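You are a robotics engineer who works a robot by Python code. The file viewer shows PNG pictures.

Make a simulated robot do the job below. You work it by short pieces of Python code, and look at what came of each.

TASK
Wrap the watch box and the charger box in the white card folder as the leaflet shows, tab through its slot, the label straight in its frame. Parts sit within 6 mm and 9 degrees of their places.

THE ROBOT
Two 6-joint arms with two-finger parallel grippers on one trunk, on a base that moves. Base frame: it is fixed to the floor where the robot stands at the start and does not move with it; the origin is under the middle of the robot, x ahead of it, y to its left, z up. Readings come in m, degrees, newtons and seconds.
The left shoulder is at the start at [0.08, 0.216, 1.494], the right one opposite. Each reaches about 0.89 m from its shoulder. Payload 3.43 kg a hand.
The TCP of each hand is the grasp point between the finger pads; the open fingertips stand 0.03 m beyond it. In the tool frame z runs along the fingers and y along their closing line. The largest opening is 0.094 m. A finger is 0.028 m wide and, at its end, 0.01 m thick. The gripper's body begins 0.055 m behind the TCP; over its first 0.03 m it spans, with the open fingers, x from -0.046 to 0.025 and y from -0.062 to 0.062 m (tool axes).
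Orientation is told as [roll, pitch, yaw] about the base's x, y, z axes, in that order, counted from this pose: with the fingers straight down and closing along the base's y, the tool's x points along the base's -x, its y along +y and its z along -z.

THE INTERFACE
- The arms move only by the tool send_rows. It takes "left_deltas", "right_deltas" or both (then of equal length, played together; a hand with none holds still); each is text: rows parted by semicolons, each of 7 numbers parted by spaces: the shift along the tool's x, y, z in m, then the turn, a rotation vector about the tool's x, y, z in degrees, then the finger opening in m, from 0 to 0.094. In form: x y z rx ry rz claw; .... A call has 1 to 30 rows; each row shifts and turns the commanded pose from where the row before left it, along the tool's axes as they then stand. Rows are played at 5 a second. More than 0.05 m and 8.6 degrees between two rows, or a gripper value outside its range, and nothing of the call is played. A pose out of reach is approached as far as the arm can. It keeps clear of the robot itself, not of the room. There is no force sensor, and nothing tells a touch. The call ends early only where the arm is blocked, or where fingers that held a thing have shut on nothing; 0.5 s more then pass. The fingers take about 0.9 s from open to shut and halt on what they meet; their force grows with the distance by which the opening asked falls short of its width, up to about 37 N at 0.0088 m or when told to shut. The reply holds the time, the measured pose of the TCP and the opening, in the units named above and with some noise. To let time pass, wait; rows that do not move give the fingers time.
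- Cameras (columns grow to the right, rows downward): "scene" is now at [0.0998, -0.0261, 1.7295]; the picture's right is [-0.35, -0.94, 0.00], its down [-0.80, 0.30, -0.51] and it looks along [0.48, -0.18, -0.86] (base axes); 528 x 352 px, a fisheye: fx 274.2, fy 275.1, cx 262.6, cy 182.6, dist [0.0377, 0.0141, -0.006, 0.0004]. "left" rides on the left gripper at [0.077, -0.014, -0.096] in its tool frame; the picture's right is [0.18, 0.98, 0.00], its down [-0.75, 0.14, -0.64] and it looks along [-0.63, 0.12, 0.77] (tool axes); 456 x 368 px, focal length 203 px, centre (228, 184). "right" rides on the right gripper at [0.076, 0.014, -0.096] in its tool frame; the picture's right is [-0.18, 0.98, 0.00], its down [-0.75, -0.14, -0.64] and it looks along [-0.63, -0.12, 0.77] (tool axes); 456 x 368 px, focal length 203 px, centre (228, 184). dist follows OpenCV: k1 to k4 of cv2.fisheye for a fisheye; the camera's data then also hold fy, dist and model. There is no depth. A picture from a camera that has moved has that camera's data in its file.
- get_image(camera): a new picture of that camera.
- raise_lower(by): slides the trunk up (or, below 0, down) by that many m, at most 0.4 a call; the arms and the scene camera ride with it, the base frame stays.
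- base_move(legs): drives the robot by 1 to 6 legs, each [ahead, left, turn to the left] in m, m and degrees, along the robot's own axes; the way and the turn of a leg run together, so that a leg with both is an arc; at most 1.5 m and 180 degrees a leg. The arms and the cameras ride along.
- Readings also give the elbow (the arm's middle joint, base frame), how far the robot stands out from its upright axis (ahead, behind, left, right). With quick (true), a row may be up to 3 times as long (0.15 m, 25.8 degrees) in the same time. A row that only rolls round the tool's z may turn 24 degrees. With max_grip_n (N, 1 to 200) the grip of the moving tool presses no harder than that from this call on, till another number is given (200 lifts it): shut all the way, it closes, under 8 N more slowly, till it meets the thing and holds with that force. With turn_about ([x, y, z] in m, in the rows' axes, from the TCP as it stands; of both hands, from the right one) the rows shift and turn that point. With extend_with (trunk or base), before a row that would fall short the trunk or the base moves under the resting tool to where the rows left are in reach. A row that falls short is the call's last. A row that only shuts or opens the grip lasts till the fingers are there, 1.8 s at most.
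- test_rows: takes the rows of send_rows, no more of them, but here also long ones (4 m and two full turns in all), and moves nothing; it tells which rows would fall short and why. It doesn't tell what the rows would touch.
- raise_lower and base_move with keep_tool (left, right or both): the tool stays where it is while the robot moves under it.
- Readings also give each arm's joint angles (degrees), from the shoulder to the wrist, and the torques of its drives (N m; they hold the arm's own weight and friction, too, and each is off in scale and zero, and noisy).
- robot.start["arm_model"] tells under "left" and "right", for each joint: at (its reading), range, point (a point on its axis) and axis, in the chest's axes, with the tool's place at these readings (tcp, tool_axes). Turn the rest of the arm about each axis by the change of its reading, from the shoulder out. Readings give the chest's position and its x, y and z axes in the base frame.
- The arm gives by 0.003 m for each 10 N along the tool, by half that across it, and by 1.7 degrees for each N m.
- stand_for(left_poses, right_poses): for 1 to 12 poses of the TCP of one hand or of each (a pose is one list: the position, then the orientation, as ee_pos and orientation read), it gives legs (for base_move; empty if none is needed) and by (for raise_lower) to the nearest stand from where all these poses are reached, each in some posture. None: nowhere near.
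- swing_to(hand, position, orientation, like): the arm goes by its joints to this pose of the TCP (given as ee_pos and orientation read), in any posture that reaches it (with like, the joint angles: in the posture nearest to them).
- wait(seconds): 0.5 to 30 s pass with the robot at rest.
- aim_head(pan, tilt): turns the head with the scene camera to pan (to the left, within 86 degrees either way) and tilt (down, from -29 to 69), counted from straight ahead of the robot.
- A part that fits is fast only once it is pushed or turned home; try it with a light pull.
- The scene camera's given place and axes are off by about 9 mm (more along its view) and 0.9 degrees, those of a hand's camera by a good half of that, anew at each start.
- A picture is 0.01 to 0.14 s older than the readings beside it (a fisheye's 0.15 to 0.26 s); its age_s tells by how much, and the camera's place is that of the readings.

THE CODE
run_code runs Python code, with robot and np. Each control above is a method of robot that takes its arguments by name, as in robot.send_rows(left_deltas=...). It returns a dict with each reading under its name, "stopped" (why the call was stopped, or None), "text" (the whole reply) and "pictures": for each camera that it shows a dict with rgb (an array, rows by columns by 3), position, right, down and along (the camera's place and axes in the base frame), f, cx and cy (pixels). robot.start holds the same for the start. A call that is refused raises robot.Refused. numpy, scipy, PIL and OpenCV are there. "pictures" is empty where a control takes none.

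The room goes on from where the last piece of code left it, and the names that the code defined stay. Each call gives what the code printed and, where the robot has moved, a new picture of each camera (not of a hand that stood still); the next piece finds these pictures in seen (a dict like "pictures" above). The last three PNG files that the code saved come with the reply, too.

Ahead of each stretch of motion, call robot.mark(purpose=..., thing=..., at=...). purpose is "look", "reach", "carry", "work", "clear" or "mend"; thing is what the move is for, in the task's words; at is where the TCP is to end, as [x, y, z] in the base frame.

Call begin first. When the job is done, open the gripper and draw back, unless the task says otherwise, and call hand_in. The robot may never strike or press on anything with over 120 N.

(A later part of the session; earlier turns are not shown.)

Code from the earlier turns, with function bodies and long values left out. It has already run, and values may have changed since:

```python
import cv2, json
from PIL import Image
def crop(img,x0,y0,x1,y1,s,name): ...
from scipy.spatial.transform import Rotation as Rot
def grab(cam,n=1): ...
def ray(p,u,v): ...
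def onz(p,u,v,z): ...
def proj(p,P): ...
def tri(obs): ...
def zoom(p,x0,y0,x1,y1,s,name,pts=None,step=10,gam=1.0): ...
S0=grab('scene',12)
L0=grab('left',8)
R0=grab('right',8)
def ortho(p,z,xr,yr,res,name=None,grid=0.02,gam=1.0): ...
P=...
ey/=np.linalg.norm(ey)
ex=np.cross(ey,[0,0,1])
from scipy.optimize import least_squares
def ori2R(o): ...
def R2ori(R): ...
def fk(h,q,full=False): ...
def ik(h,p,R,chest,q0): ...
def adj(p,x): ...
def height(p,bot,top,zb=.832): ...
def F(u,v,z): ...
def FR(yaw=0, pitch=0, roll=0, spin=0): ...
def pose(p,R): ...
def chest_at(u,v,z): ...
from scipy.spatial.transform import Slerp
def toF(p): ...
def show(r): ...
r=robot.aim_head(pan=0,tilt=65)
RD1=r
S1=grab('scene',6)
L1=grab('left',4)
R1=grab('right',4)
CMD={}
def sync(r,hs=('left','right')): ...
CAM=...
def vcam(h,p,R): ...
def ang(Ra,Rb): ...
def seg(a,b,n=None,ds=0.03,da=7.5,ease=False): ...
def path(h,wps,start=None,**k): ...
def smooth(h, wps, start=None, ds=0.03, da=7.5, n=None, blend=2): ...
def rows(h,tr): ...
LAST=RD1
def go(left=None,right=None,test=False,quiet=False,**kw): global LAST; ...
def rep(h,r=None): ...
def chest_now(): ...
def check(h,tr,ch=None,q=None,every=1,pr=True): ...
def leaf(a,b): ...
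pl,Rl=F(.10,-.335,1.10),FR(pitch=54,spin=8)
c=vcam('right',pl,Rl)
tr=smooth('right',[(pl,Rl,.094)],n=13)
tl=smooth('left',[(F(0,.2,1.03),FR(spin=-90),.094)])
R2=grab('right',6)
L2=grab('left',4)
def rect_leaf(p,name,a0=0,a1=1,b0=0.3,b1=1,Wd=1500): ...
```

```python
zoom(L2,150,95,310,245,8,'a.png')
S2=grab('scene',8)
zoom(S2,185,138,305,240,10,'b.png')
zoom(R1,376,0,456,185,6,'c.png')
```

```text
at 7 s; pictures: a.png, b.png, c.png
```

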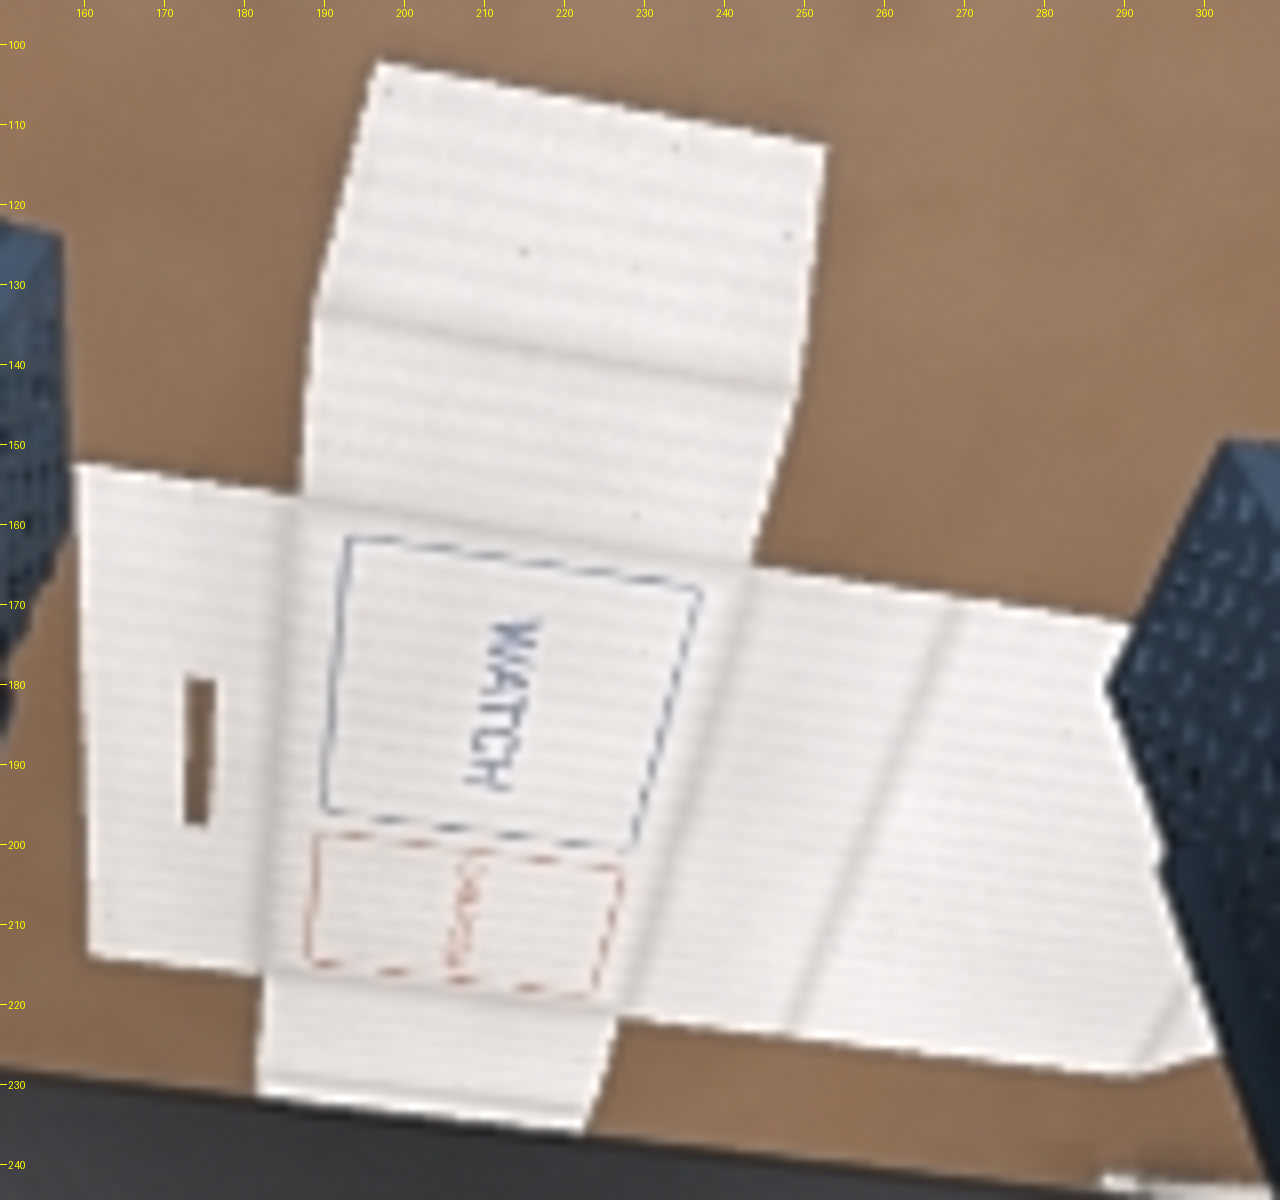

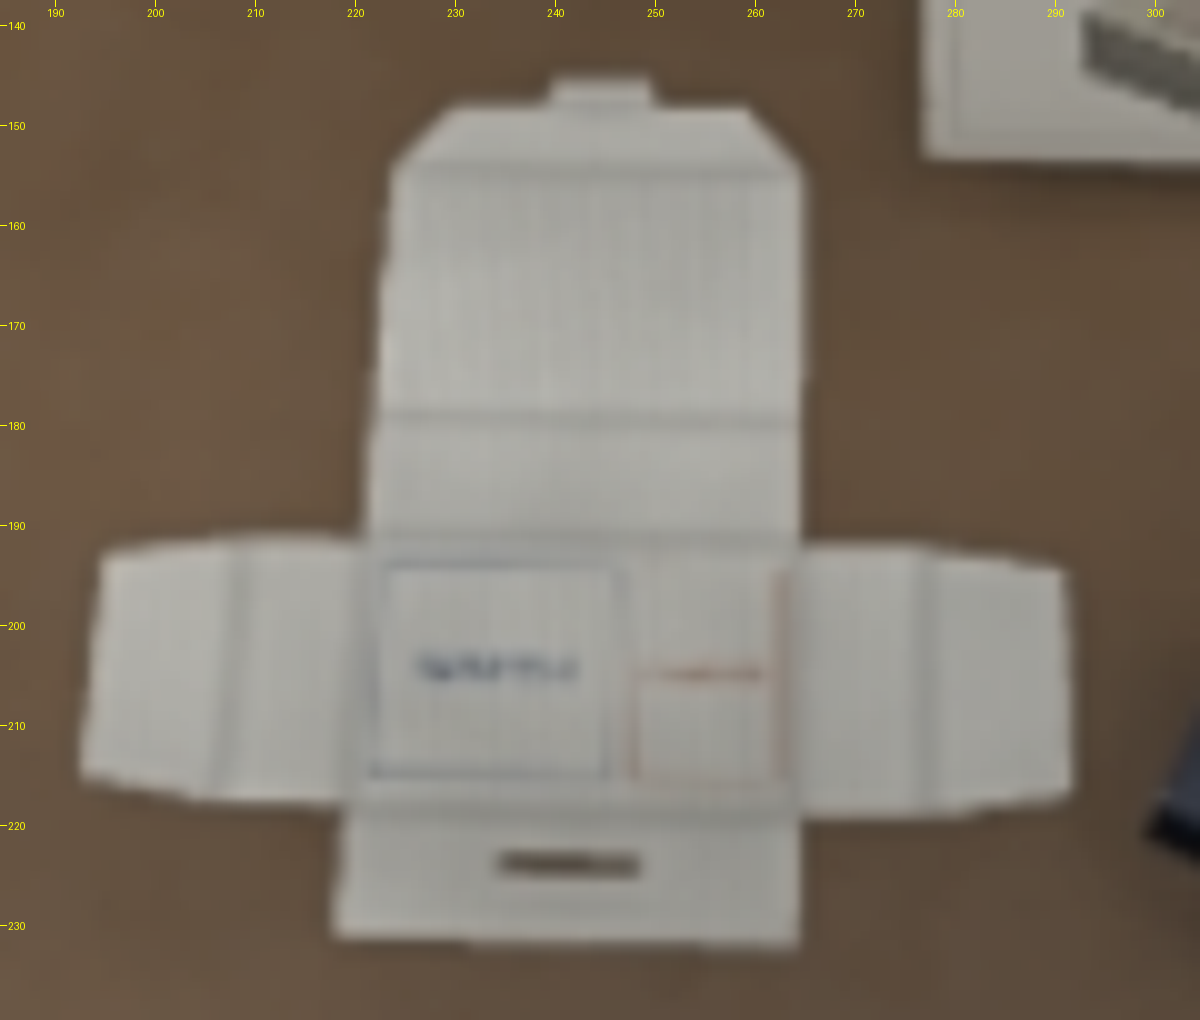

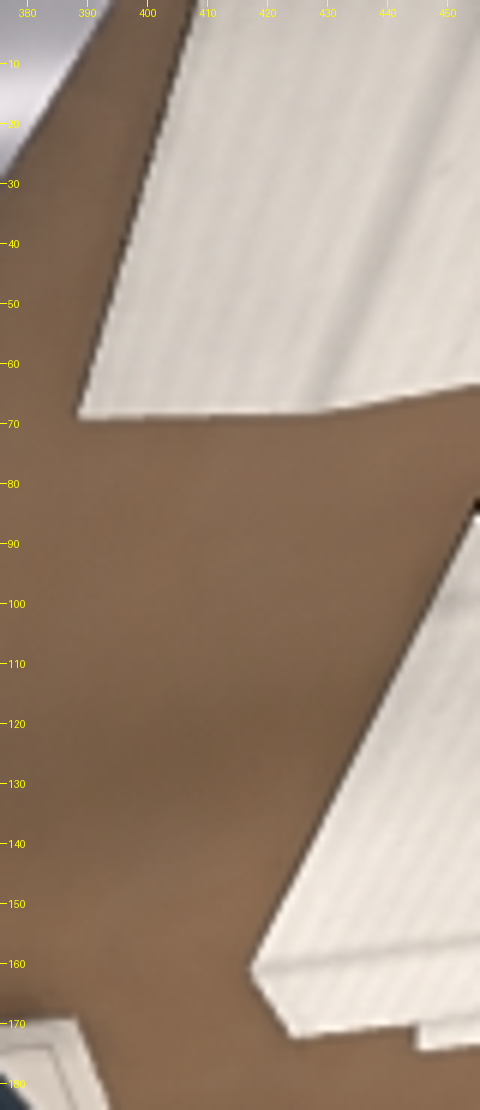

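```python
VIEWS={'L0':('left',L0),'L1':('left',L1),'L2':('left',L2),'R0':('right',R0),'R1':('right',R1),'S0':('scene',S0),'S2':('scene',S2)}
OBS={}
def add(view,d):
    for k,v in d.items(): OBS.setdefault(k,{})[view]=v
add('L0',{k:P[k] for k in P if k not in('tab1R','tab1L')})
add('L1',{'bBR':(143,19.5),'bBL':(270.6,49),'wLe_f':(342.8,58.3),'wLc_f':(303.5,57),'flapcL':(242.7,153),'flapeL':(227,164.6),'flapeR':(162.7,154.6),'tab0R':(183.3,158),'tab0L':(207.6,161.8),'tab1R':(186,164.2),'tab1L':(204.8,166.8),
 'lidcR':(145.4,65.8),'lidcL':(259.7,90),'W_BL':(267,39),'W_BR':(199,22.5),'C_BL':(192.8,21),'C_BR':(148.8,10.3)})
add('L2',{'wLe_n':(196.4,102),'wLe_f':(253,112.6),'wLc_n':(188.6,133),'wLc_f':(249.3,143.3),'bFL':(186.9,156.5),'bBL':(243.4,165.2),'fwL':(158.7,152.2),'fwR':(160.5,213.8),'bFR':(182.5,216.6),'bBR':(226.5,221.4),
 'lidcL':(269,169),'lidcR':(248.6,223.9),'flapcR':(291,229),'W_FL':(193,161.3),'W_BL':(237.2,168),'W_FR':(189.7,195.8),'W_BR':(228.4,200.7),'C_FL':(189.3,198.4),'C_BL':(227.5,203),'C_FR':(187.8,214.7),'C_BR':(223.4,218.9),
 'slot1L':(172.6,178.9),'slot0L':(176.5,179.4),'slot1R':(172.3,197.3),'slot0R':(175.6,197.8)})
add('R0',{'fwR':(440.5,116.3),'wRe_n':(370.3,164.7),'bBR':(423.7,185.4),'bFR':(435,142.2),'tab1R':(440,234.6),'lidcR':(420.5,201.3),'wRc_n':(404,151),'wRc_f':(397.7,191.8),'C_FR':(438.5,146.6),'C_BR':(429.6,180.3),
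 'wt_BR':(302.5,207),'ct_FL':(278.3,183.2),'ct_FR':(250.8,192.7),'ct_BL':(291.2,212),'ct_BR':(266.5,219.8),'lab_BR':(190,246.8),'lab_FR':(165,234),'lab_BL':(216.8,226.6),'lab_FL':(190.3,211.5)})
add('R1',{'wRe_f':(388.3,69.2),'wRc_f':(428,68.2),'flapcR':(417,161),'flapeR':(423.8,172.6),'tab1R':(445,174.6),'tab0R':(444.8,170.2),'ct_BR':(225,58.6),'ct_BL':(269.8,45.6),'wt_BR':(291,33.4),'wt_BL':(357,59.3),'lab_BR':(70,68),'lab_FR':(4.6,6.6)})
add('L0',{'wt_FL':(64,127.3),'wt_BL':(65.7,170),'wt_BR':(4.5,151)})
add('S0',{'fwR':(213,209.3),'fwL':(176.3,230.3),'wRe_n':(228.3,186.3),'wRe_f':(218,170.3),'bBR':(196.2,180),'bFR':(207.5,200),'bFL':(170.6,220.3),'flapcR':(180.8,153.7),
 'wt_FL':(235.2,181.3),'wt_BL':(233.8,163.3),'wt_BR':(254.8,162.2),'ct_FL':(270.5,172.3),'ct_FR':(281.8,165.5),'ct_BL':(258,158.7),'ct_BR':(268.8,151.3),'lab_BL':(294,148.3),'lab_BR':(304,134.3)})
add('S2',{'fwR':(264.5,232.3),'fwL':(217.6,231.3),'wRe_n':(291.8,217.2),'wRe_f':(291,194.2),'wLe_n':(192.4,215.3),'wLe_f':(194.6,192.6),'bBR':(264.5,191.7),'bFR':(264.5,219.2),'bFL':(218.7,218.2),'bBL':(220.8,191.2),'flapcR':(264.7,154.7),'flapcL':(223.7,154.3),'flapeR':(259,148.2),'flapeL':(229.6,147.8),'tab1R':(249.3,145.2),'tab1L':(239.8,145)})
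TIP={'left':[((1,-1),(157.3,123.7)),((-1,-1),(158,160)),((1,1),(302.3,149.5)),((-1,1),(287.6,180.3))],
     'right':[((1,-1),(146.3,146.6)),((-1,-1),(162,177.5)),((1,1),(296.6,121.6)),((-1,1),(295.6,159.5))]}
def nomcam(h):
    p=robot.start['pictures'][h];return vcam(h,np.zeros(3),np.eye(3))
def bundle(pr=True):
    names=[k for k in OBS if len(OBS[k])>=2];vs=list(VIEWS)
    X0=np.array([tri([(VIEWS[v][1],*uv) for v,uv in OBS[k].items()])[0] for k in names])
    ci={'left':0,'right':1,'scene':2};nv=len(vs)
    def f(x):
        m=x[:18].reshape(3,6);pv=x[18:18+6*nv].reshape(nv,6);hw=x[18+6*nv];X=x[19+6*nv:].reshape(-1,3)/1000;o=[]
        for j,v in enumerate(vs):
            c,p=VIEWS[v];q=adj(p,m[ci[c]]+pv[j]);idx=[i for i,k in enumerate(names) if v in OBS[k]]
            o.append((proj(q,X[idx])-[OBS[names[i]][v] for i in idx]).ravel()/.35)
        for h in TIP:
            o.append((proj(adj(nomcam(h),m[ci[h]]),[[s[0]*hw/1000,s[1]*.047,.03] for s,_ in TIP[h]])-[t for _,t in TIP[h]]).ravel()/1.5)
        o+= [(m/np.array([[3.5]*3+[.4]*3,[3.5]*3+[.4]*3,[7]*3+[.7]*3])).ravel(),(pv/([1]*3+[.1]*3)).ravel()]
        return np.concatenate(o)
    s=least_squares(f,np.r_[np.zeros(18+6*nv),14,X0.ravel()*1000],loss='soft_l1',f_scale=2)
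    x=s.x;global MNT,PT,PV
    MNT={c:x[6*i:6*i+6] for c,i in ci.items()};PV=dict(zip(vs,x[18:18+6*nv].reshape(nv,6)))
    PT=dict(zip(names,x[19+6*nv:].reshape(-1,3)/1000))
    print('rms',np.sqrt(np.mean(s.fun**2)),MNT,'hw',x[18+6*nv]);print(PV)
    if pr:
        for k in names: print(k,(toF(PT[k])*1000).round(1),len(OBS[k]))
bundle()
```

```text
rms 0.565545817467651 {'left': array([-1.5303,  0.3523,  8.0504,  0.6054,  0.2587,  0.0591]), 'right': array([ 4.5338, -0.2833, 12.7412,  0.3418, -0.281 , -0.2253]), 'scene': array([ 6.5762, -3.8623,  5.4701, -0.6045,  0.8653, -0.5723])} hw 13.296775500774299
{'L0': array([ 0.1473, -0.3873,  0.0953,  0.0261,  0.0177,  0.036 ]), 'L1': array([ 0.0732, -0.0576, -0.4535,  0.002 , -0.    , -0.0087]), 'L2': array([-0.008 , -0.3847, -0.199 ,  0.0251,  0.0063, -0.0128]), 'R0': array([ 1.0425, -0.0611,  1.1324,  0.0116,  0.0742,  0.0305]), 'R1': array([-1.3457,  0.5139, -0.9314,  0.0004, -0.1202, -0.033 ]), 'S0': array([-0.0322, -0.156 , -0.2903,  0.0026, -0.0171,  0.0271]), 'S2': array([ 0.1542,  0.0797,  0.399 , -0.0139,  0.0325, -0.0384])}
fwR [-92.2 -77.4 822.1] 5
fwL [-92.2  78.2 822.2] 4
bFR [-46.3 -77.3 822.6] 5
bFL [-45.7  78.2 821.7] 4
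bBR [ 53.5 -78.1 821.2] 6
bBL [ 53.6  77.3 821.1] 4
lidcR [101.4 -77.7 821.6] 4
lidcL [102.2  77.4 820.9] 3
flapcR [205.8 -79.1 821. ] 5
flapcL [206.3  77.4 820.7] 3
flapeR [234.3 -57.7 821.7] 4
flapeL [233.8  55.3 822.4] 3
tab0R [235.5 -22.6 821. ] 3
tab0L [233.9  20.2 823. ] 2
slot1R [-68.3 -24.2 821.5] 2
slot1L [-68.5  24.7 822.5] 2
slot0R [-61.8 -24.  821.8] 2
slot0L [-61.7  24.4 821.7] 2
wLc_n [-45.5 121.6 821. ] 2
wLc_f [ 53.7 121.2 820.9] 3
wLe_n [-37.6 171.8 822. ] 3
wRc_n [ -46.8 -121.4  822.9] 2
wRe_n [ -38.1 -171.9  821.1] 4
W_FL [-35.   70.7 822. ] 2
W_FR [-34.8 -13.5 821.4] 2
W_BL [ 44.5  69.6 821.5] 3
W_BR [ 44.2 -13.7 821.5] 3
C_FL [-35.  -20.4 821.9] 2
C_FR [-34.7 -70.2 822.3] 3
C_BL [ 44.1 -20.9 821.3] 3
C_BR [ 43.8 -70.4 821.8] 4
wLe_f [ 45.9 171.6 821.9] 3
tab1R [247.1 -17.5 821.1] 4
tab1L [246.2  16.7 822.1] 2
wRc_f [  52.8 -122.2  821.8] 2
wt_BR [ -20.1 -304.2  858.5] 4
ct_FL [ -88.8 -330.6  853.1] 2
ct_FR [ -91.6 -379.9  859.2] 2
ct_BL [ -13.  -325.9  856.6] 3
ct_BR [ -10.3 -375.8  858. ] 3
lab_BR [ -35.3 -526.9  894.2] 3
lab_FR [ -86.7 -551.6  892.7] 2
lab_BL [ -67.1 -454.8  891.1] 2
wRe_f [  44.4 -172.7  823.4] 3
wt_BL [  17.1 -232.2  858.5] 3
wt_FL [ -52.6 -197.1  856.5] 2
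at 7 s; pictures: none, as the robot has not moved
```

```python
zoomR2=R2
pw=F(-.0364,-.2506,.93);Rw=FR(spin=63)
tr=smooth('right',[(pw,Rw,.094)]);check('right',tr)
robot.mark(purpose='reach',thing='watch box',at=F(-.0364,-.2506,.862).tolist())
go(None,tr)
R3=grab('right',4);RD3=LAST
zoom(R3,0,0,456,260,3,'a.png',step=20,gam=.7,pts=proj(adj(R3,MNT['right']),list(PT.values())))
```

```text
right n 12 maxerr 0.0 at 11 min [ -3. -10.   0. 106.   0. -98. -60.] max [ 14.  -8.   0. 122.  15. -63. -26.] step 5.0
t 10.3 rows 12
right F [-0.0379 -0.2517  0.9304] err mm [-1.5 -1.1  0.4] ang 0.06 gap 0.0942 q [-2.5, -8.2, 0.0, 105.7, 0.0, -97.5, -60.5] tq [0.69, 7.18, -0.07, 6.1, 0.23, -0.18, 0.06]
at 10 s; pictures: scene, right, a.png
```

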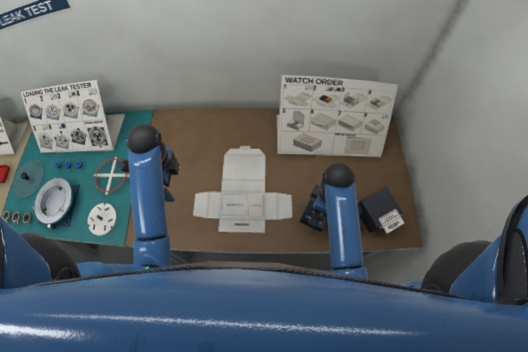

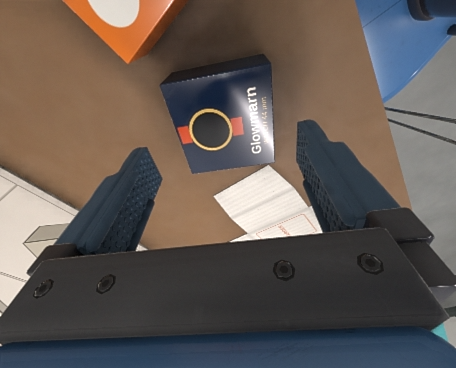

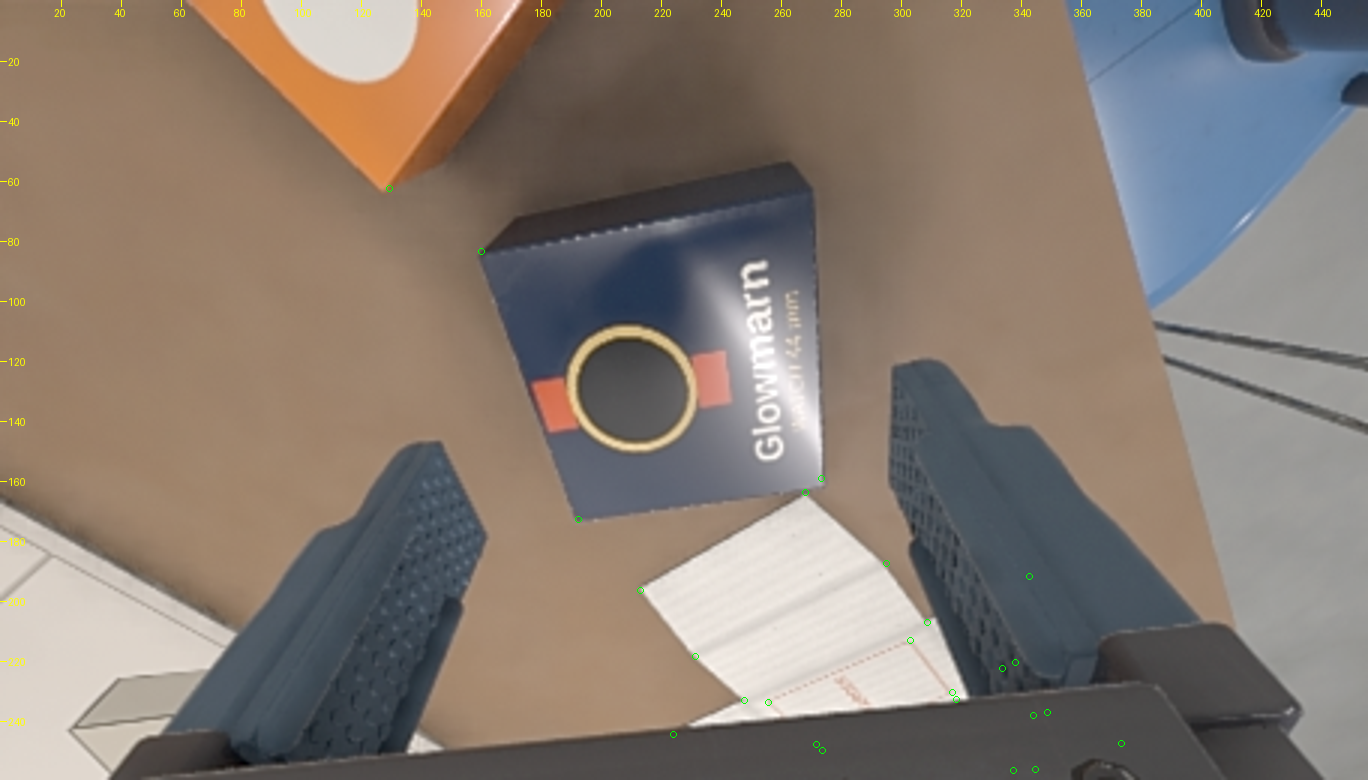

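```python
from scipy.ndimage import map_coordinates
def edge(p,a,b,w=2.5,t0=.12,t1=.88,n=30):
    img=p['f32'] if 'f32' in p else p['rgb'].astype(float);a=np.array(a,float);b=np.array(b,float);d=(b-a)/np.linalg.norm(b-a);nn=np.array([-d[1],d[0]]);s=np.arange(-w,w+.01,.1);o=[]
    for t in np.linspace(t0,t1,n):
        c=a+(b-a)*t;Q=c+s[:,None]*nn
        pr=np.stack([map_coordinates(img[...,k],[Q[:,1],Q[:,0]],order=1,mode='nearest') for k in range(3)],1)
        g=np.linalg.norm(np.gradient(pr,axis=0),axis=1);g=np.where(g>.4*g.max(),g,0)**2
        o.append(c+nn*(g@s)/(g.sum()+1e-9))
    vx,vy,x0,y0=cv2.fitLine(np.array(o,np.float32),cv2.DIST_HUBER,0,.01,.01).ravel()
    return np.cross([x0,y0,1],[x0+vx,y0+vy,1])
def quad(p,c,**k):
    Ls=[edge(p,c[i],c[(i+1)%len(c)],**k) for i in range(len(c))];o=[]
    for i in range(len(c)):
        x=np.cross(Ls[i-1],Ls[i]);o.append(tuple(x[:2]/x[2]))
    return o
q=quad(R3,[(159,84.5),(270.6,63.5),(274,161.3),(191.3,173.3)]);print(np.round(q,1))
VIEWS['R3']=('right',R3)
add('R3',dict(zip(['wt_BR','wt_FR','wt_FL','wt_BL'],q)));add('R3',{'ct_BL':(127.3,63),'wRe_n':(268,164.3),'wRe_f':(213,195.7),'bBR':(247.3,233),'C_FR':(303,213)})
bundle(False)
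def cal(v): c,p=VIEWS[v];return adj(p,MNT[c]+PV[v])
for k in['wt_BR','wt_FL','wt_BL','ct_BL','ct_BR','ct_FL','ct_FR','bBR','bFR','bFL','bBL','wRe_n','wRe_f','wLe_n','wLe_f','W_FL','W_FR','W_BL','W_BR','C_FL','C_FR','C_BL','C_BR','flapcR','flapcL','fwR','fwL']: print(k,(toF(PT[k])*1000).round(1))
zt=np.mean([PT[k][2] for k in['wt_BR','wt_FL','wt_BL']])
B=np.array([toF(onz(cal('R3'),*c,zt)) for c in q]);print(B*1000,B.mean(0),[np.linalg.norm(B[i]-B[i-1]) for i in range(4)],[np.degrees(np.arctan2(*(B[i]-B[i-1])[1::-1]))%90 for i in range(4)])
```

```text
[[158.8  84.9]
 [271.   63.6]
 [273.3 162.3]
 [191.6 173.4]]
rms 0.5835120932803107 {'left': array([-1.5362,  0.4591,  8.1916,  0.6375,  0.269 , -0.0618]), 'right': array([ 5.2373, -0.786 , 12.5756,  0.1475, -0.4712, -0.3498]), 'scene': array([ 5.9247, -3.2523,  5.5912, -0.5468,  0.9064, -0.6689])} hw 13.303258771571718
{'L0': array([-0.0129, -0.279 ,  0.1331,  0.0379,  0.008 ,  0.0254]), 'L1': array([ 0.1044,  0.0074, -0.2952, -0.0057,  0.0031, -0.0102]), 'L2': array([ 0.0435, -0.3496, -0.3017,  0.0176,  0.012 , -0.0122]), 'R0': array([1.4021, 0.1522, 0.9958, 0.0175, 0.1008, 0.031 ]), 'R1': array([-1.1916,  0.862 , -1.3095,  0.0038, -0.1021, -0.05  ]), 'S0': array([-0.079 , -0.2148, -0.284 ,  0.0115, -0.0202,  0.0246]), 'S2': array([ 0.1911,  0.1493,  0.3946, -0.022 ,  0.0362, -0.0374]), 'R3': array([ 0.3411, -0.8345,  0.2063, -0.0144, -0.0254,  0.0087])}
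wt_BR [ -19.7 -304.3  858.9]
wt_FL [ -52.2 -196.1  858.8]
wt_BL [  17.5 -232.5  858.7]
ct_BL [ -12.9 -326.5  857.7]
ct_BR [ -10.  -376.   858.9]
ct_FL [ -88.4 -330.7  853.7]
ct_FR [ -91.1 -380.   859.8]
bBR [ 54.  -78.5 820.8]
bFR [-45.9 -77.8 822.2]
bFL [-45.6  77.8 821.4]
bBL [ 53.8  77.1 820.6]
wRe_n [ -38.  -172.1  821.6]
wRe_f [  45.  -172.5  821.8]
wLe_n [-37.7 171.5 821.5]
wLe_f [ 45.9 171.5 821.3]
W_FL [-35.   70.4 821.7]
W_FR [-34.6 -13.9 821.1]
W_BL [ 44.6  69.4 821. ]
W_BR [ 44.5 -14.  821.1]
C_FL [-34.8 -20.8 821.6]
C_FR [-34.6 -70.7 821.9]
C_BL [ 44.4 -21.2 820.8]
C_BR [ 44.2 -70.8 821.4]
flapcR [206.5 -79.2 820.4]
flapcL [206.7  77.5 819.9]
fwR [-92.  -78.  821.8]
fwL [-92.2  77.8 822. ]
[[ -19.5619 -304.2681  858.7872]
 [ -90.2501 -266.7236  858.7872]
 [ -51.8105 -195.9054  858.7872]
 [  17.5066 -232.5696  858.7872]] [-0.036  -0.2499  0.8588] [np.float64(0.08071404875581345), np.float64(0.08004004405348955), np.float64(0.08057808259302744), np.float64(0.0784163244836391)] [np.float64(62.660795219704156), np.float64(62.02594328977432), np.float64(61.5072039789203), np.float64(62.12408135571697)]
at 10 s; pictures: none, as the robot has not moved
```

```python
def fix(h,du,dv,dz): p,R,g=CMD[h];CMD[h]=(p+(du*ex+dv*ey+np.array([0,0,dz]))/1000,R,g)
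fix('right',-1.2,-.9,.3)
pg=F(-.036,-.2499,.862);Rw=FR(spin=62.1)
robot.mark(purpose='reach',thing='watch box',at=pg.tolist())
go(None,path('right',[(pg,Rw,.094,dict(n=4,ease=True)),(pg,Rw,0.0)]),max_grip_n=14)
R4=grab('right',4)
```

```text
t 13.1 rows 5
right F [-0.0353 -0.2498  0.8628] err mm [0.7 0.1 0.8] ang 0.11 gap 0.0837 q [-2.7, -7.0, 0.0, 92.3, 0.1, -85.3, -59.3] tq [0.56, 6.83, 0.17, 6.34, 0.1, -0.01, 0.08]
at 13 s; pictures: scene, right
```

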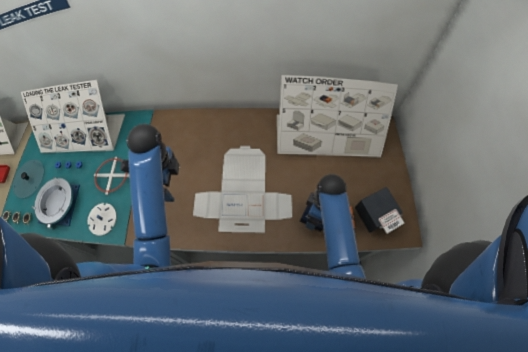

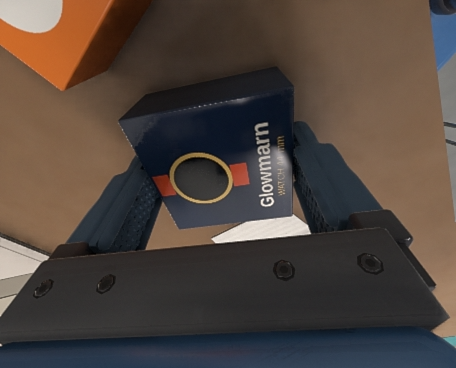

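```python
print(LAST['text'])
zoom(R4,90,50,350,250,5,'a.png',gam=.5,pts=proj(adj(R4,MNT['right']),list(PT.values())))
q4=quad(R4,[(119,121),(294,84),(292.5,215.5),(178.5,229)]);print(np.round(q4,1))
```

```text
time: 13.1
left_ee_pos: [0.5746, 0.2673, 1.0295]
left_orientation: [0.3, -0.2, -77.0]
left_finger_gap: 0.0941
left_joint angles: [6.1, 0.4, 0.0, 115.0, 0.3, -115.0, -95.9]
left_joint torques: [0.38, 8.46, -0.29, 7.69, 0.12, 0.05, 0.07]
left_elbow: [0.2838, 0.1703, 1.1309]
right_ee_pos: [0.6415, -0.1808, 0.8628]
right_orientation: [0.0, -0.1, 75.0]
right_finger_gap: 0.0837
right_joint angles: [-2.7, -7.0, 0.0, 92.3, 0.1, -85.3, -59.3]
right_joint torques: [0.56, 6.83, 0.17, 6.34, 0.1, -0.01, 0.08]
right_elbow: [0.3389, -0.2688, 1.1275]
right joints allow a turn about the tool's z of: [230.0, -110.0]
trunk travel left (down, up): [-0.825, 0.015]
robot x, y, heading: [0.2181, -0.0725, 13.1]
stands out: [0.484, 0.388, 0.367, 0.367]
chest position: [0.221, -0.0723, 1.4937]
chest axes: [[0.9745, 0.2245, 0.0], [-0.2245, 0.9745, 0.0], [0.0, 0.0, 1.0]]
head pan, tilt: [0.0, 64.9]
[[117.2 120.4]
 [293.8  87.7]
 [291.9 216. ]
 [178.9 228.8]]
at 13 s; pictures: a.png
```

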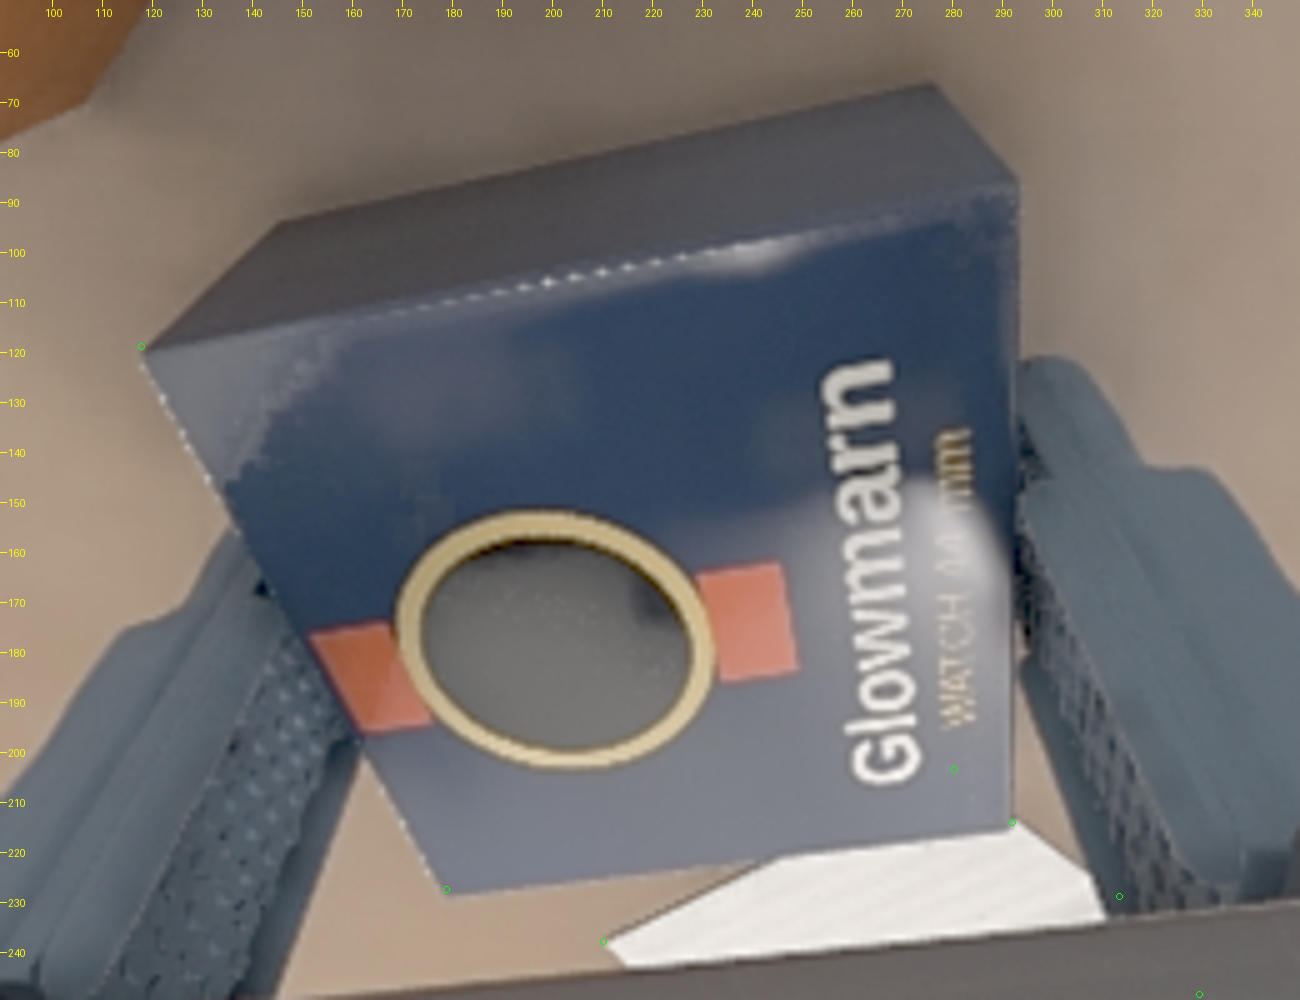

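```python
LAST=robot.wait(seconds=0.6);rep('right')
R4=grab('right',4)
zoom(R4,90,50,350,250,5,'a.png',gam=.5,pts=proj(adj(R4,MNT['right']),list(PT.values())))
```

```text
right F [-0.0353 -0.2498  0.8628] err mm [0.7 0.1 0.8] ang 0.11 gap 0.0836 q [-2.7, -7.0, 0.0, 92.3, 0.1, -85.3, -59.3] tq [0.41, 6.84, 0.07, 6.31, 0.15, -0.04, 0.04]
at 14 s; pictures: scene, a.png
```

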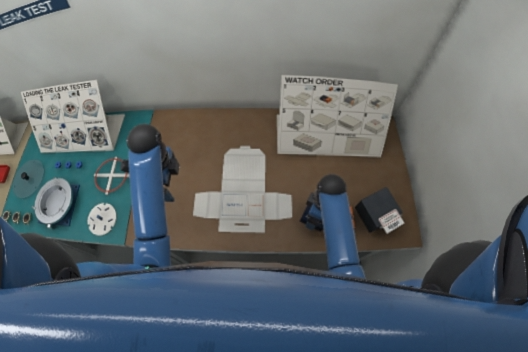

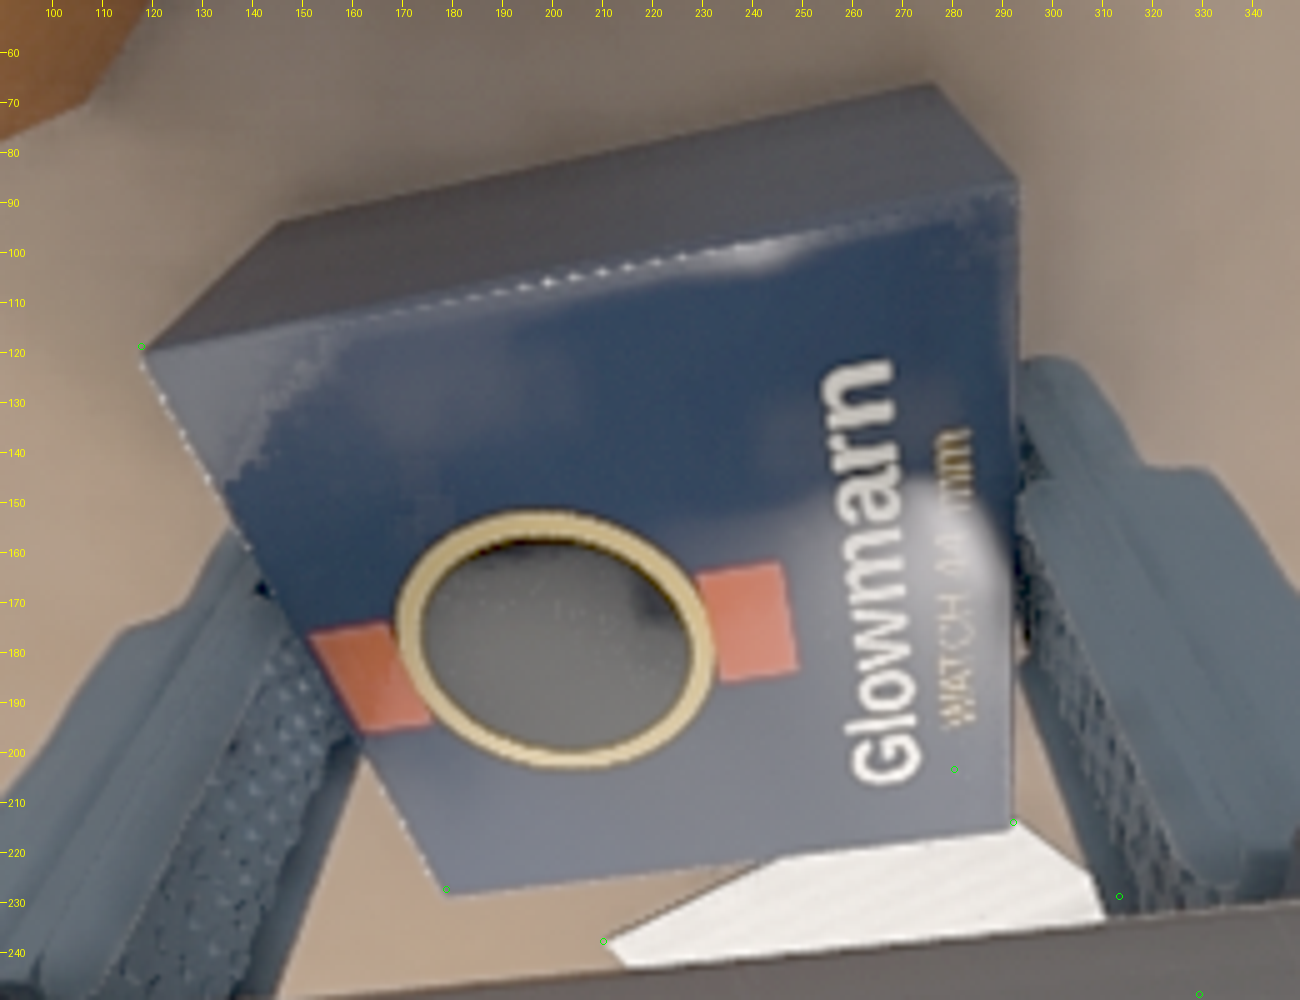

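```python
pW=F(.0049,.028,.864);RW=FR(spin=89.75)
robot.mark(purpose='carry',thing='watch box',at=pW.tolist())
tr=smooth('right',[(F(-.036,-.2499,.895),Rw,0),(F(-.025,-.18,.90),FR(spin=70),0)],ds=.025)
go(None,tr)
R5=grab('right',3)
zoom(R5,90,50,350,250,5,'a.png',gam=.5,pts=proj(adj(R5,MNT['right']),list(PT.values())))
```

```text
t 15.7 rows 6
right F [-0.0238 -0.1794  0.8983] err mm [ 1.2  0.6 -1.7] ang 0.04 gap 0.0836 q [-15.0, -4.5, 0.0, 96.6, 0.0, -92.1, -55.0] tq [0.59, 8.77, 0.4, 6.7, 0.11, -0.16, 0.07]
at 16 s; pictures: scene, right, a.png
```

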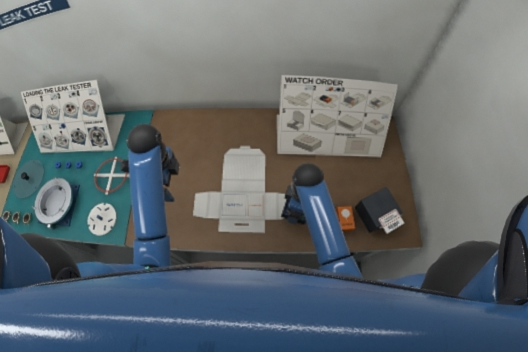

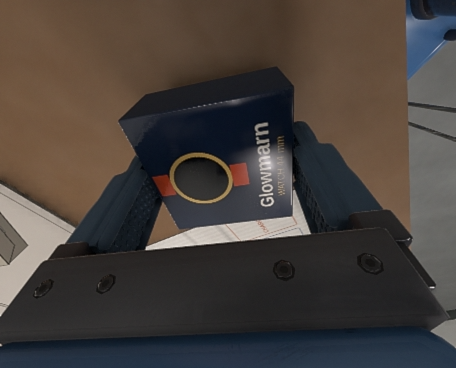

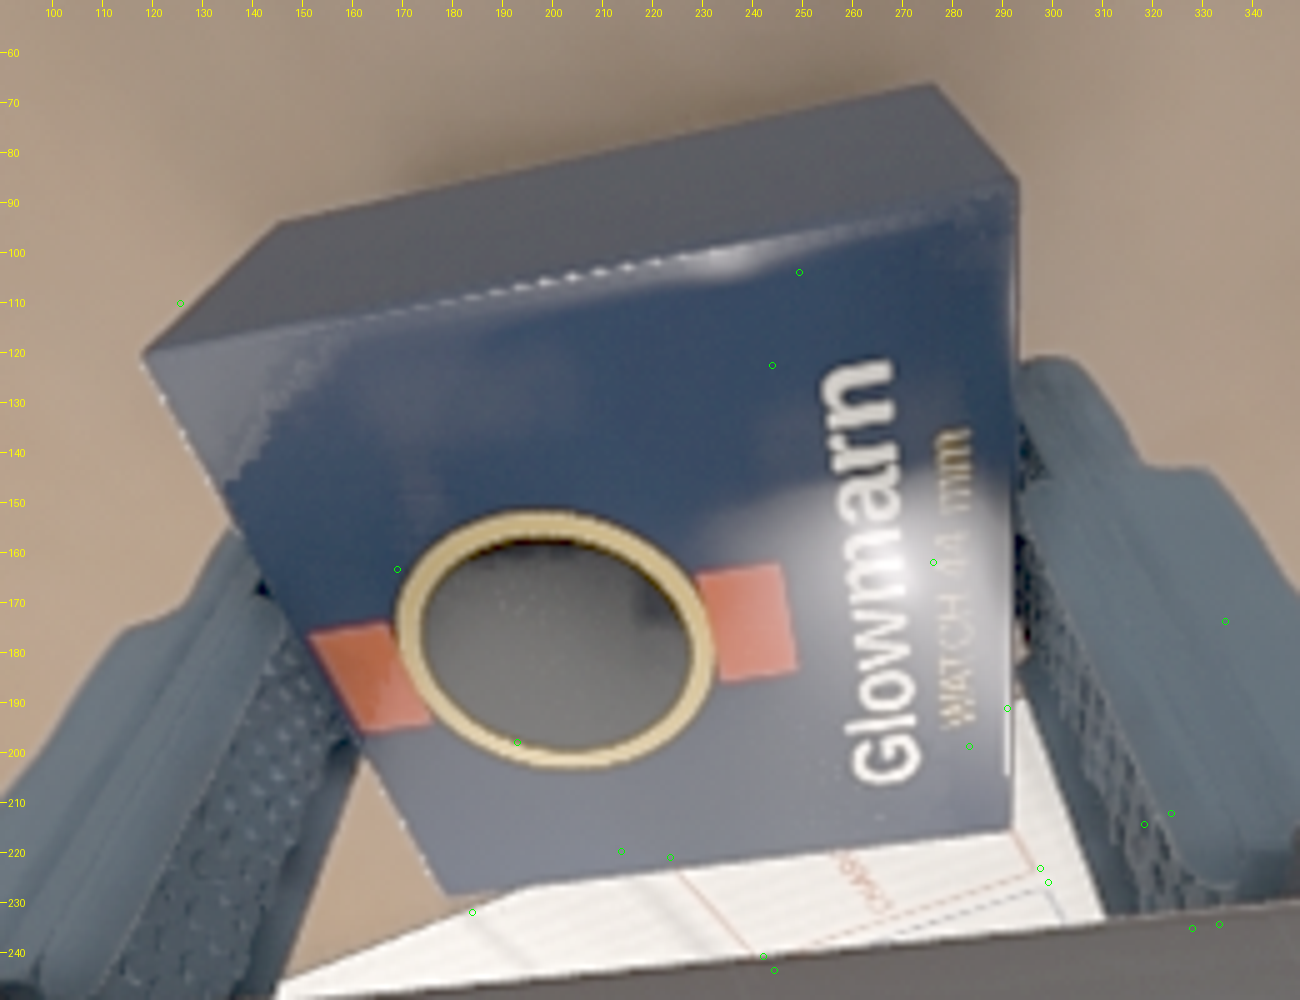

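```python
tr=smooth('right',[(pW+[0,0,.03],RW,0),(pW+[0,0,.008],RW,0)],ds=.03);check('right',tr)
go(None,tr)
R6=grab('right',3);L6=grab('left',3)
zoom(R6,60,0,400,250,4,'a.png',gam=.7,pts=proj(adj(R6,MNT['right']),list(PT.values())))
zoom(L6,150,130,290,240,8,'b.png',gam=.7,pts=proj(adj(L6,MNT['left']),list(PT.values())))
```

```text
right n 9 maxerr 0.0 at 7 min [-40.  -4.   0.  64.   0. -92. -54.] max [-17.  18.   0.  96.   0. -82. -49.] step 6.0
t 18.1 rows 9
right F [0.0051 0.0285 0.8715] err mm [ 0.2  0.5 -0.5] ang 0.01 gap 0.0836 q [-40.1, 17.7, 0.0, 63.8, 0.1, -81.5, -49.8] tq [0.61, 16.1, 0.17, 6.11, 0.09, -0.08, 0.1]
at 18 s; pictures: scene, right, a.png, b.png
```

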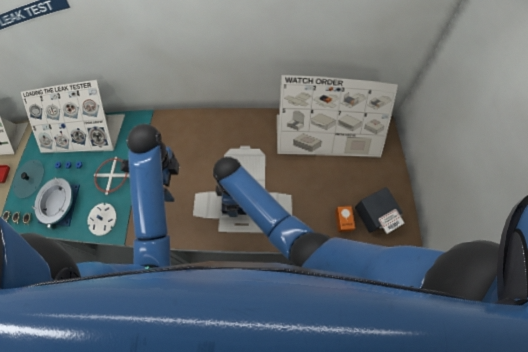

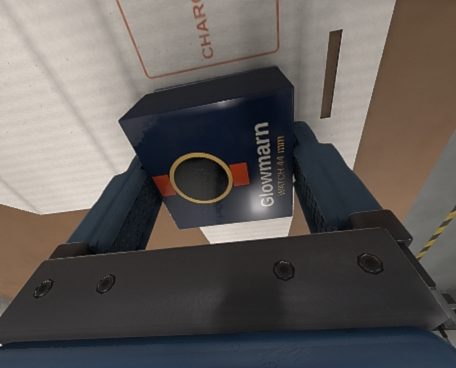

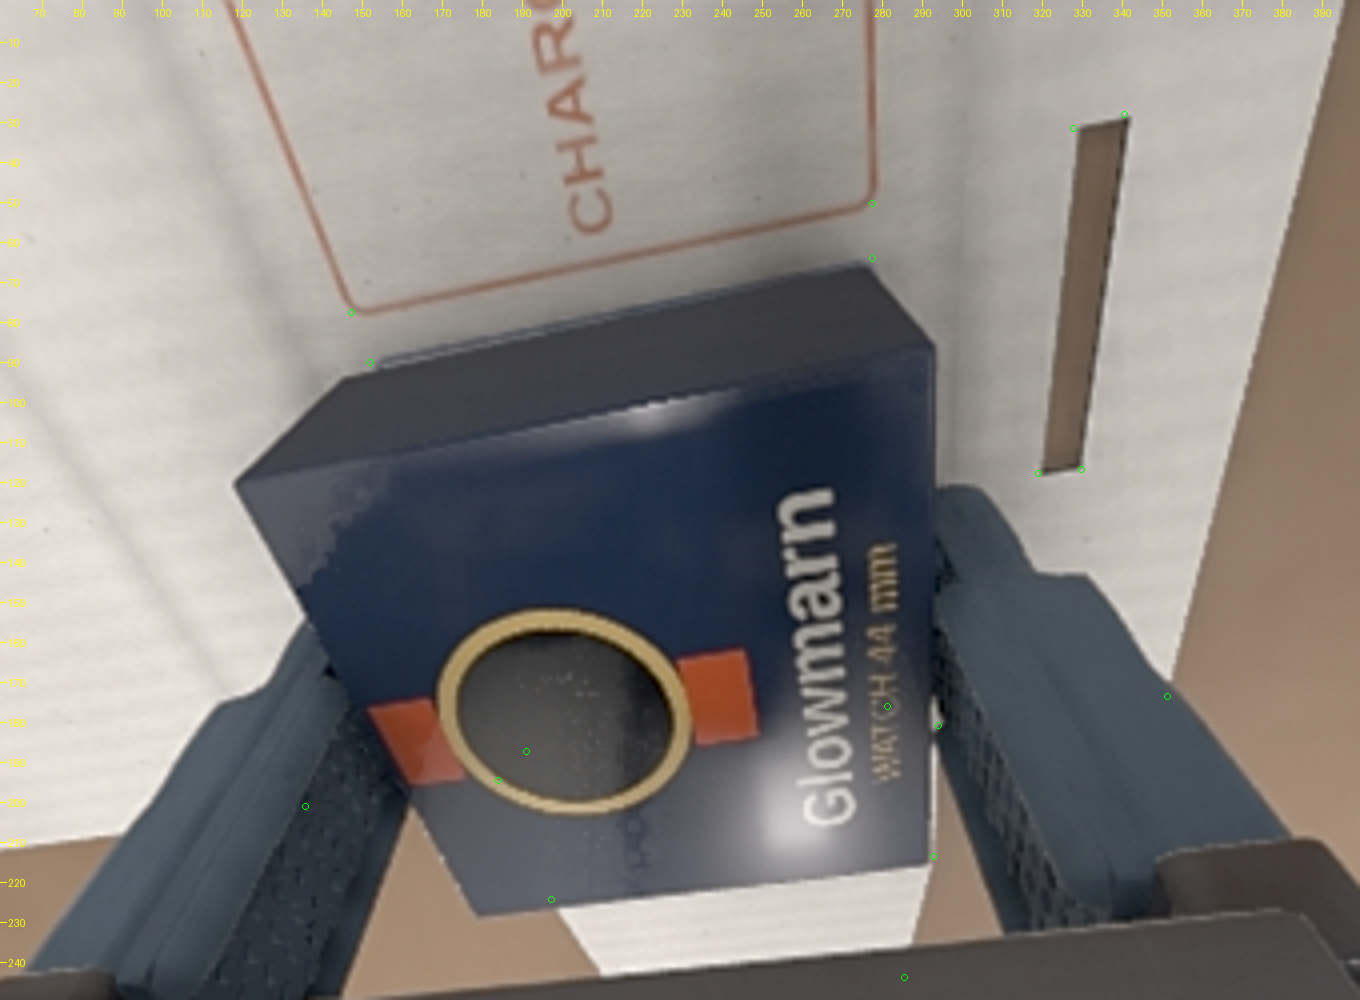

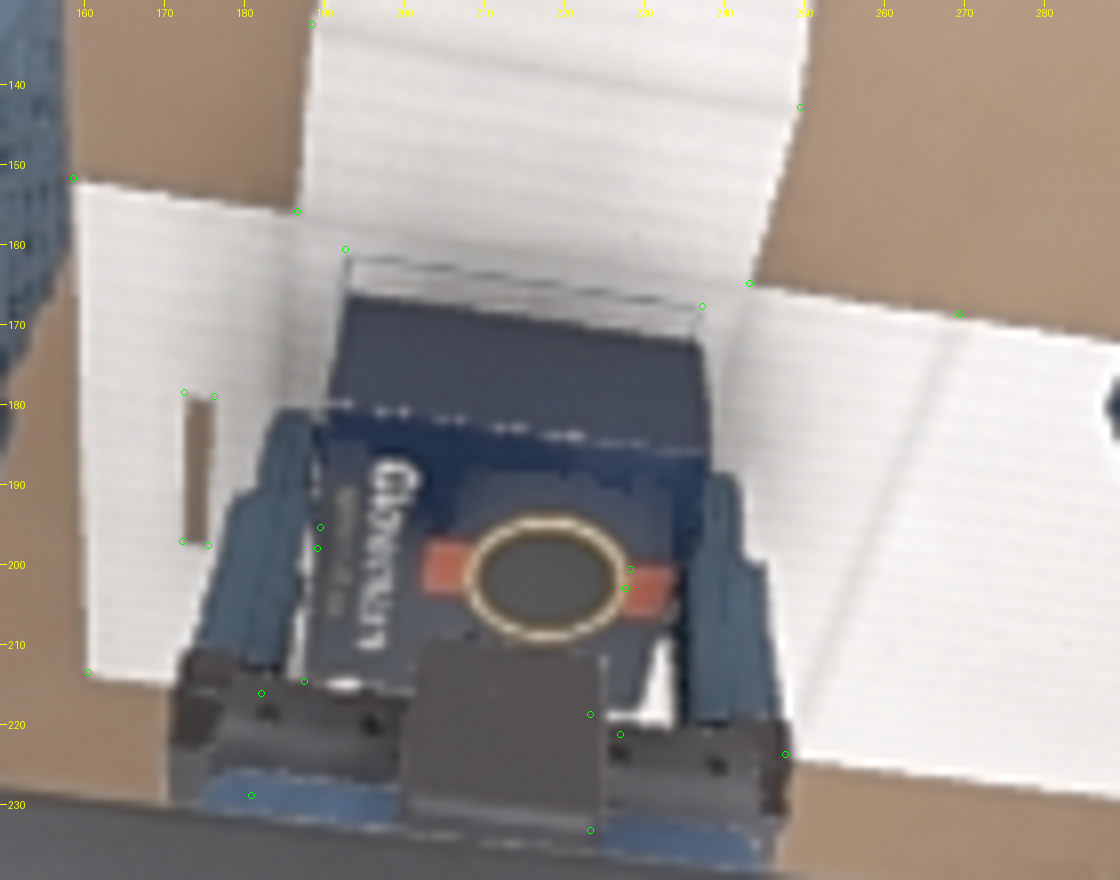

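```python
pW=F(.0047,.0278,.8635)
go(None,path('right',[(pW,RW,0,dict(n=2)),(pW,RW,.094)]))
R7=grab('right',2);L7=grab('left',2)
pc=F(-.0507,-.3535,.93);Rc=FR(spin=92)
robot.mark(purpose='reach',thing='charger box',at=F(-.0507,-.3535,.862).tolist())
tr=smooth('right',[(pW+[0,0,.065],RW,.094),(F(-.02,-.15,.935),RW,.094),(pc,Rc,.094)],ds=.035,blend=1.2);check('right',tr)
go(None,tr)
R8=grab('right',3);L8=grab('left',3)
zoom(R8,0,0,456,260,3,'a.png',step=20,gam=.8,pts=proj(adj(R8,MNT['right']),list(PT.values())))
zoom(L8,150,130,290,240,8,'b.png',gam=.7,pts=proj(adj(L8,MNT['left']),list(PT.values())))
```

```text
t 19.2 rows 3
right F [0.0051 0.029  0.8635] err mm [0.4 1.2 0. ] ang 0.25 gap 0.0942 q [-40.2, 18.3, 0.0, 61.3, 0.1, -79.7, -49.7] tq [0.41, 14.75, 0.38, 6.3, 0.07, -0.14, 0.04]
right n 14 maxerr 0.0 at 13 min [ -40.   -9.    0.   67.    0.  -98. -109.] max [ 17.  17.   0. 107.   0. -84. -49.] step 8.0
t 22.5 rows 14
right F [-0.0497 -0.3544  0.9297] err mm [ 1.  -0.9 -0.3] ang 0.12 gap 0.0942 q [16.9, -8.2, 0.0, 105.8, 0.0, -97.7, -108.8] tq [-0.21, 6.24, -0.07, 6.28, 0.0, -0.06, 0.13]
at 22 s; pictures: scene, right, a.png, b.png
```

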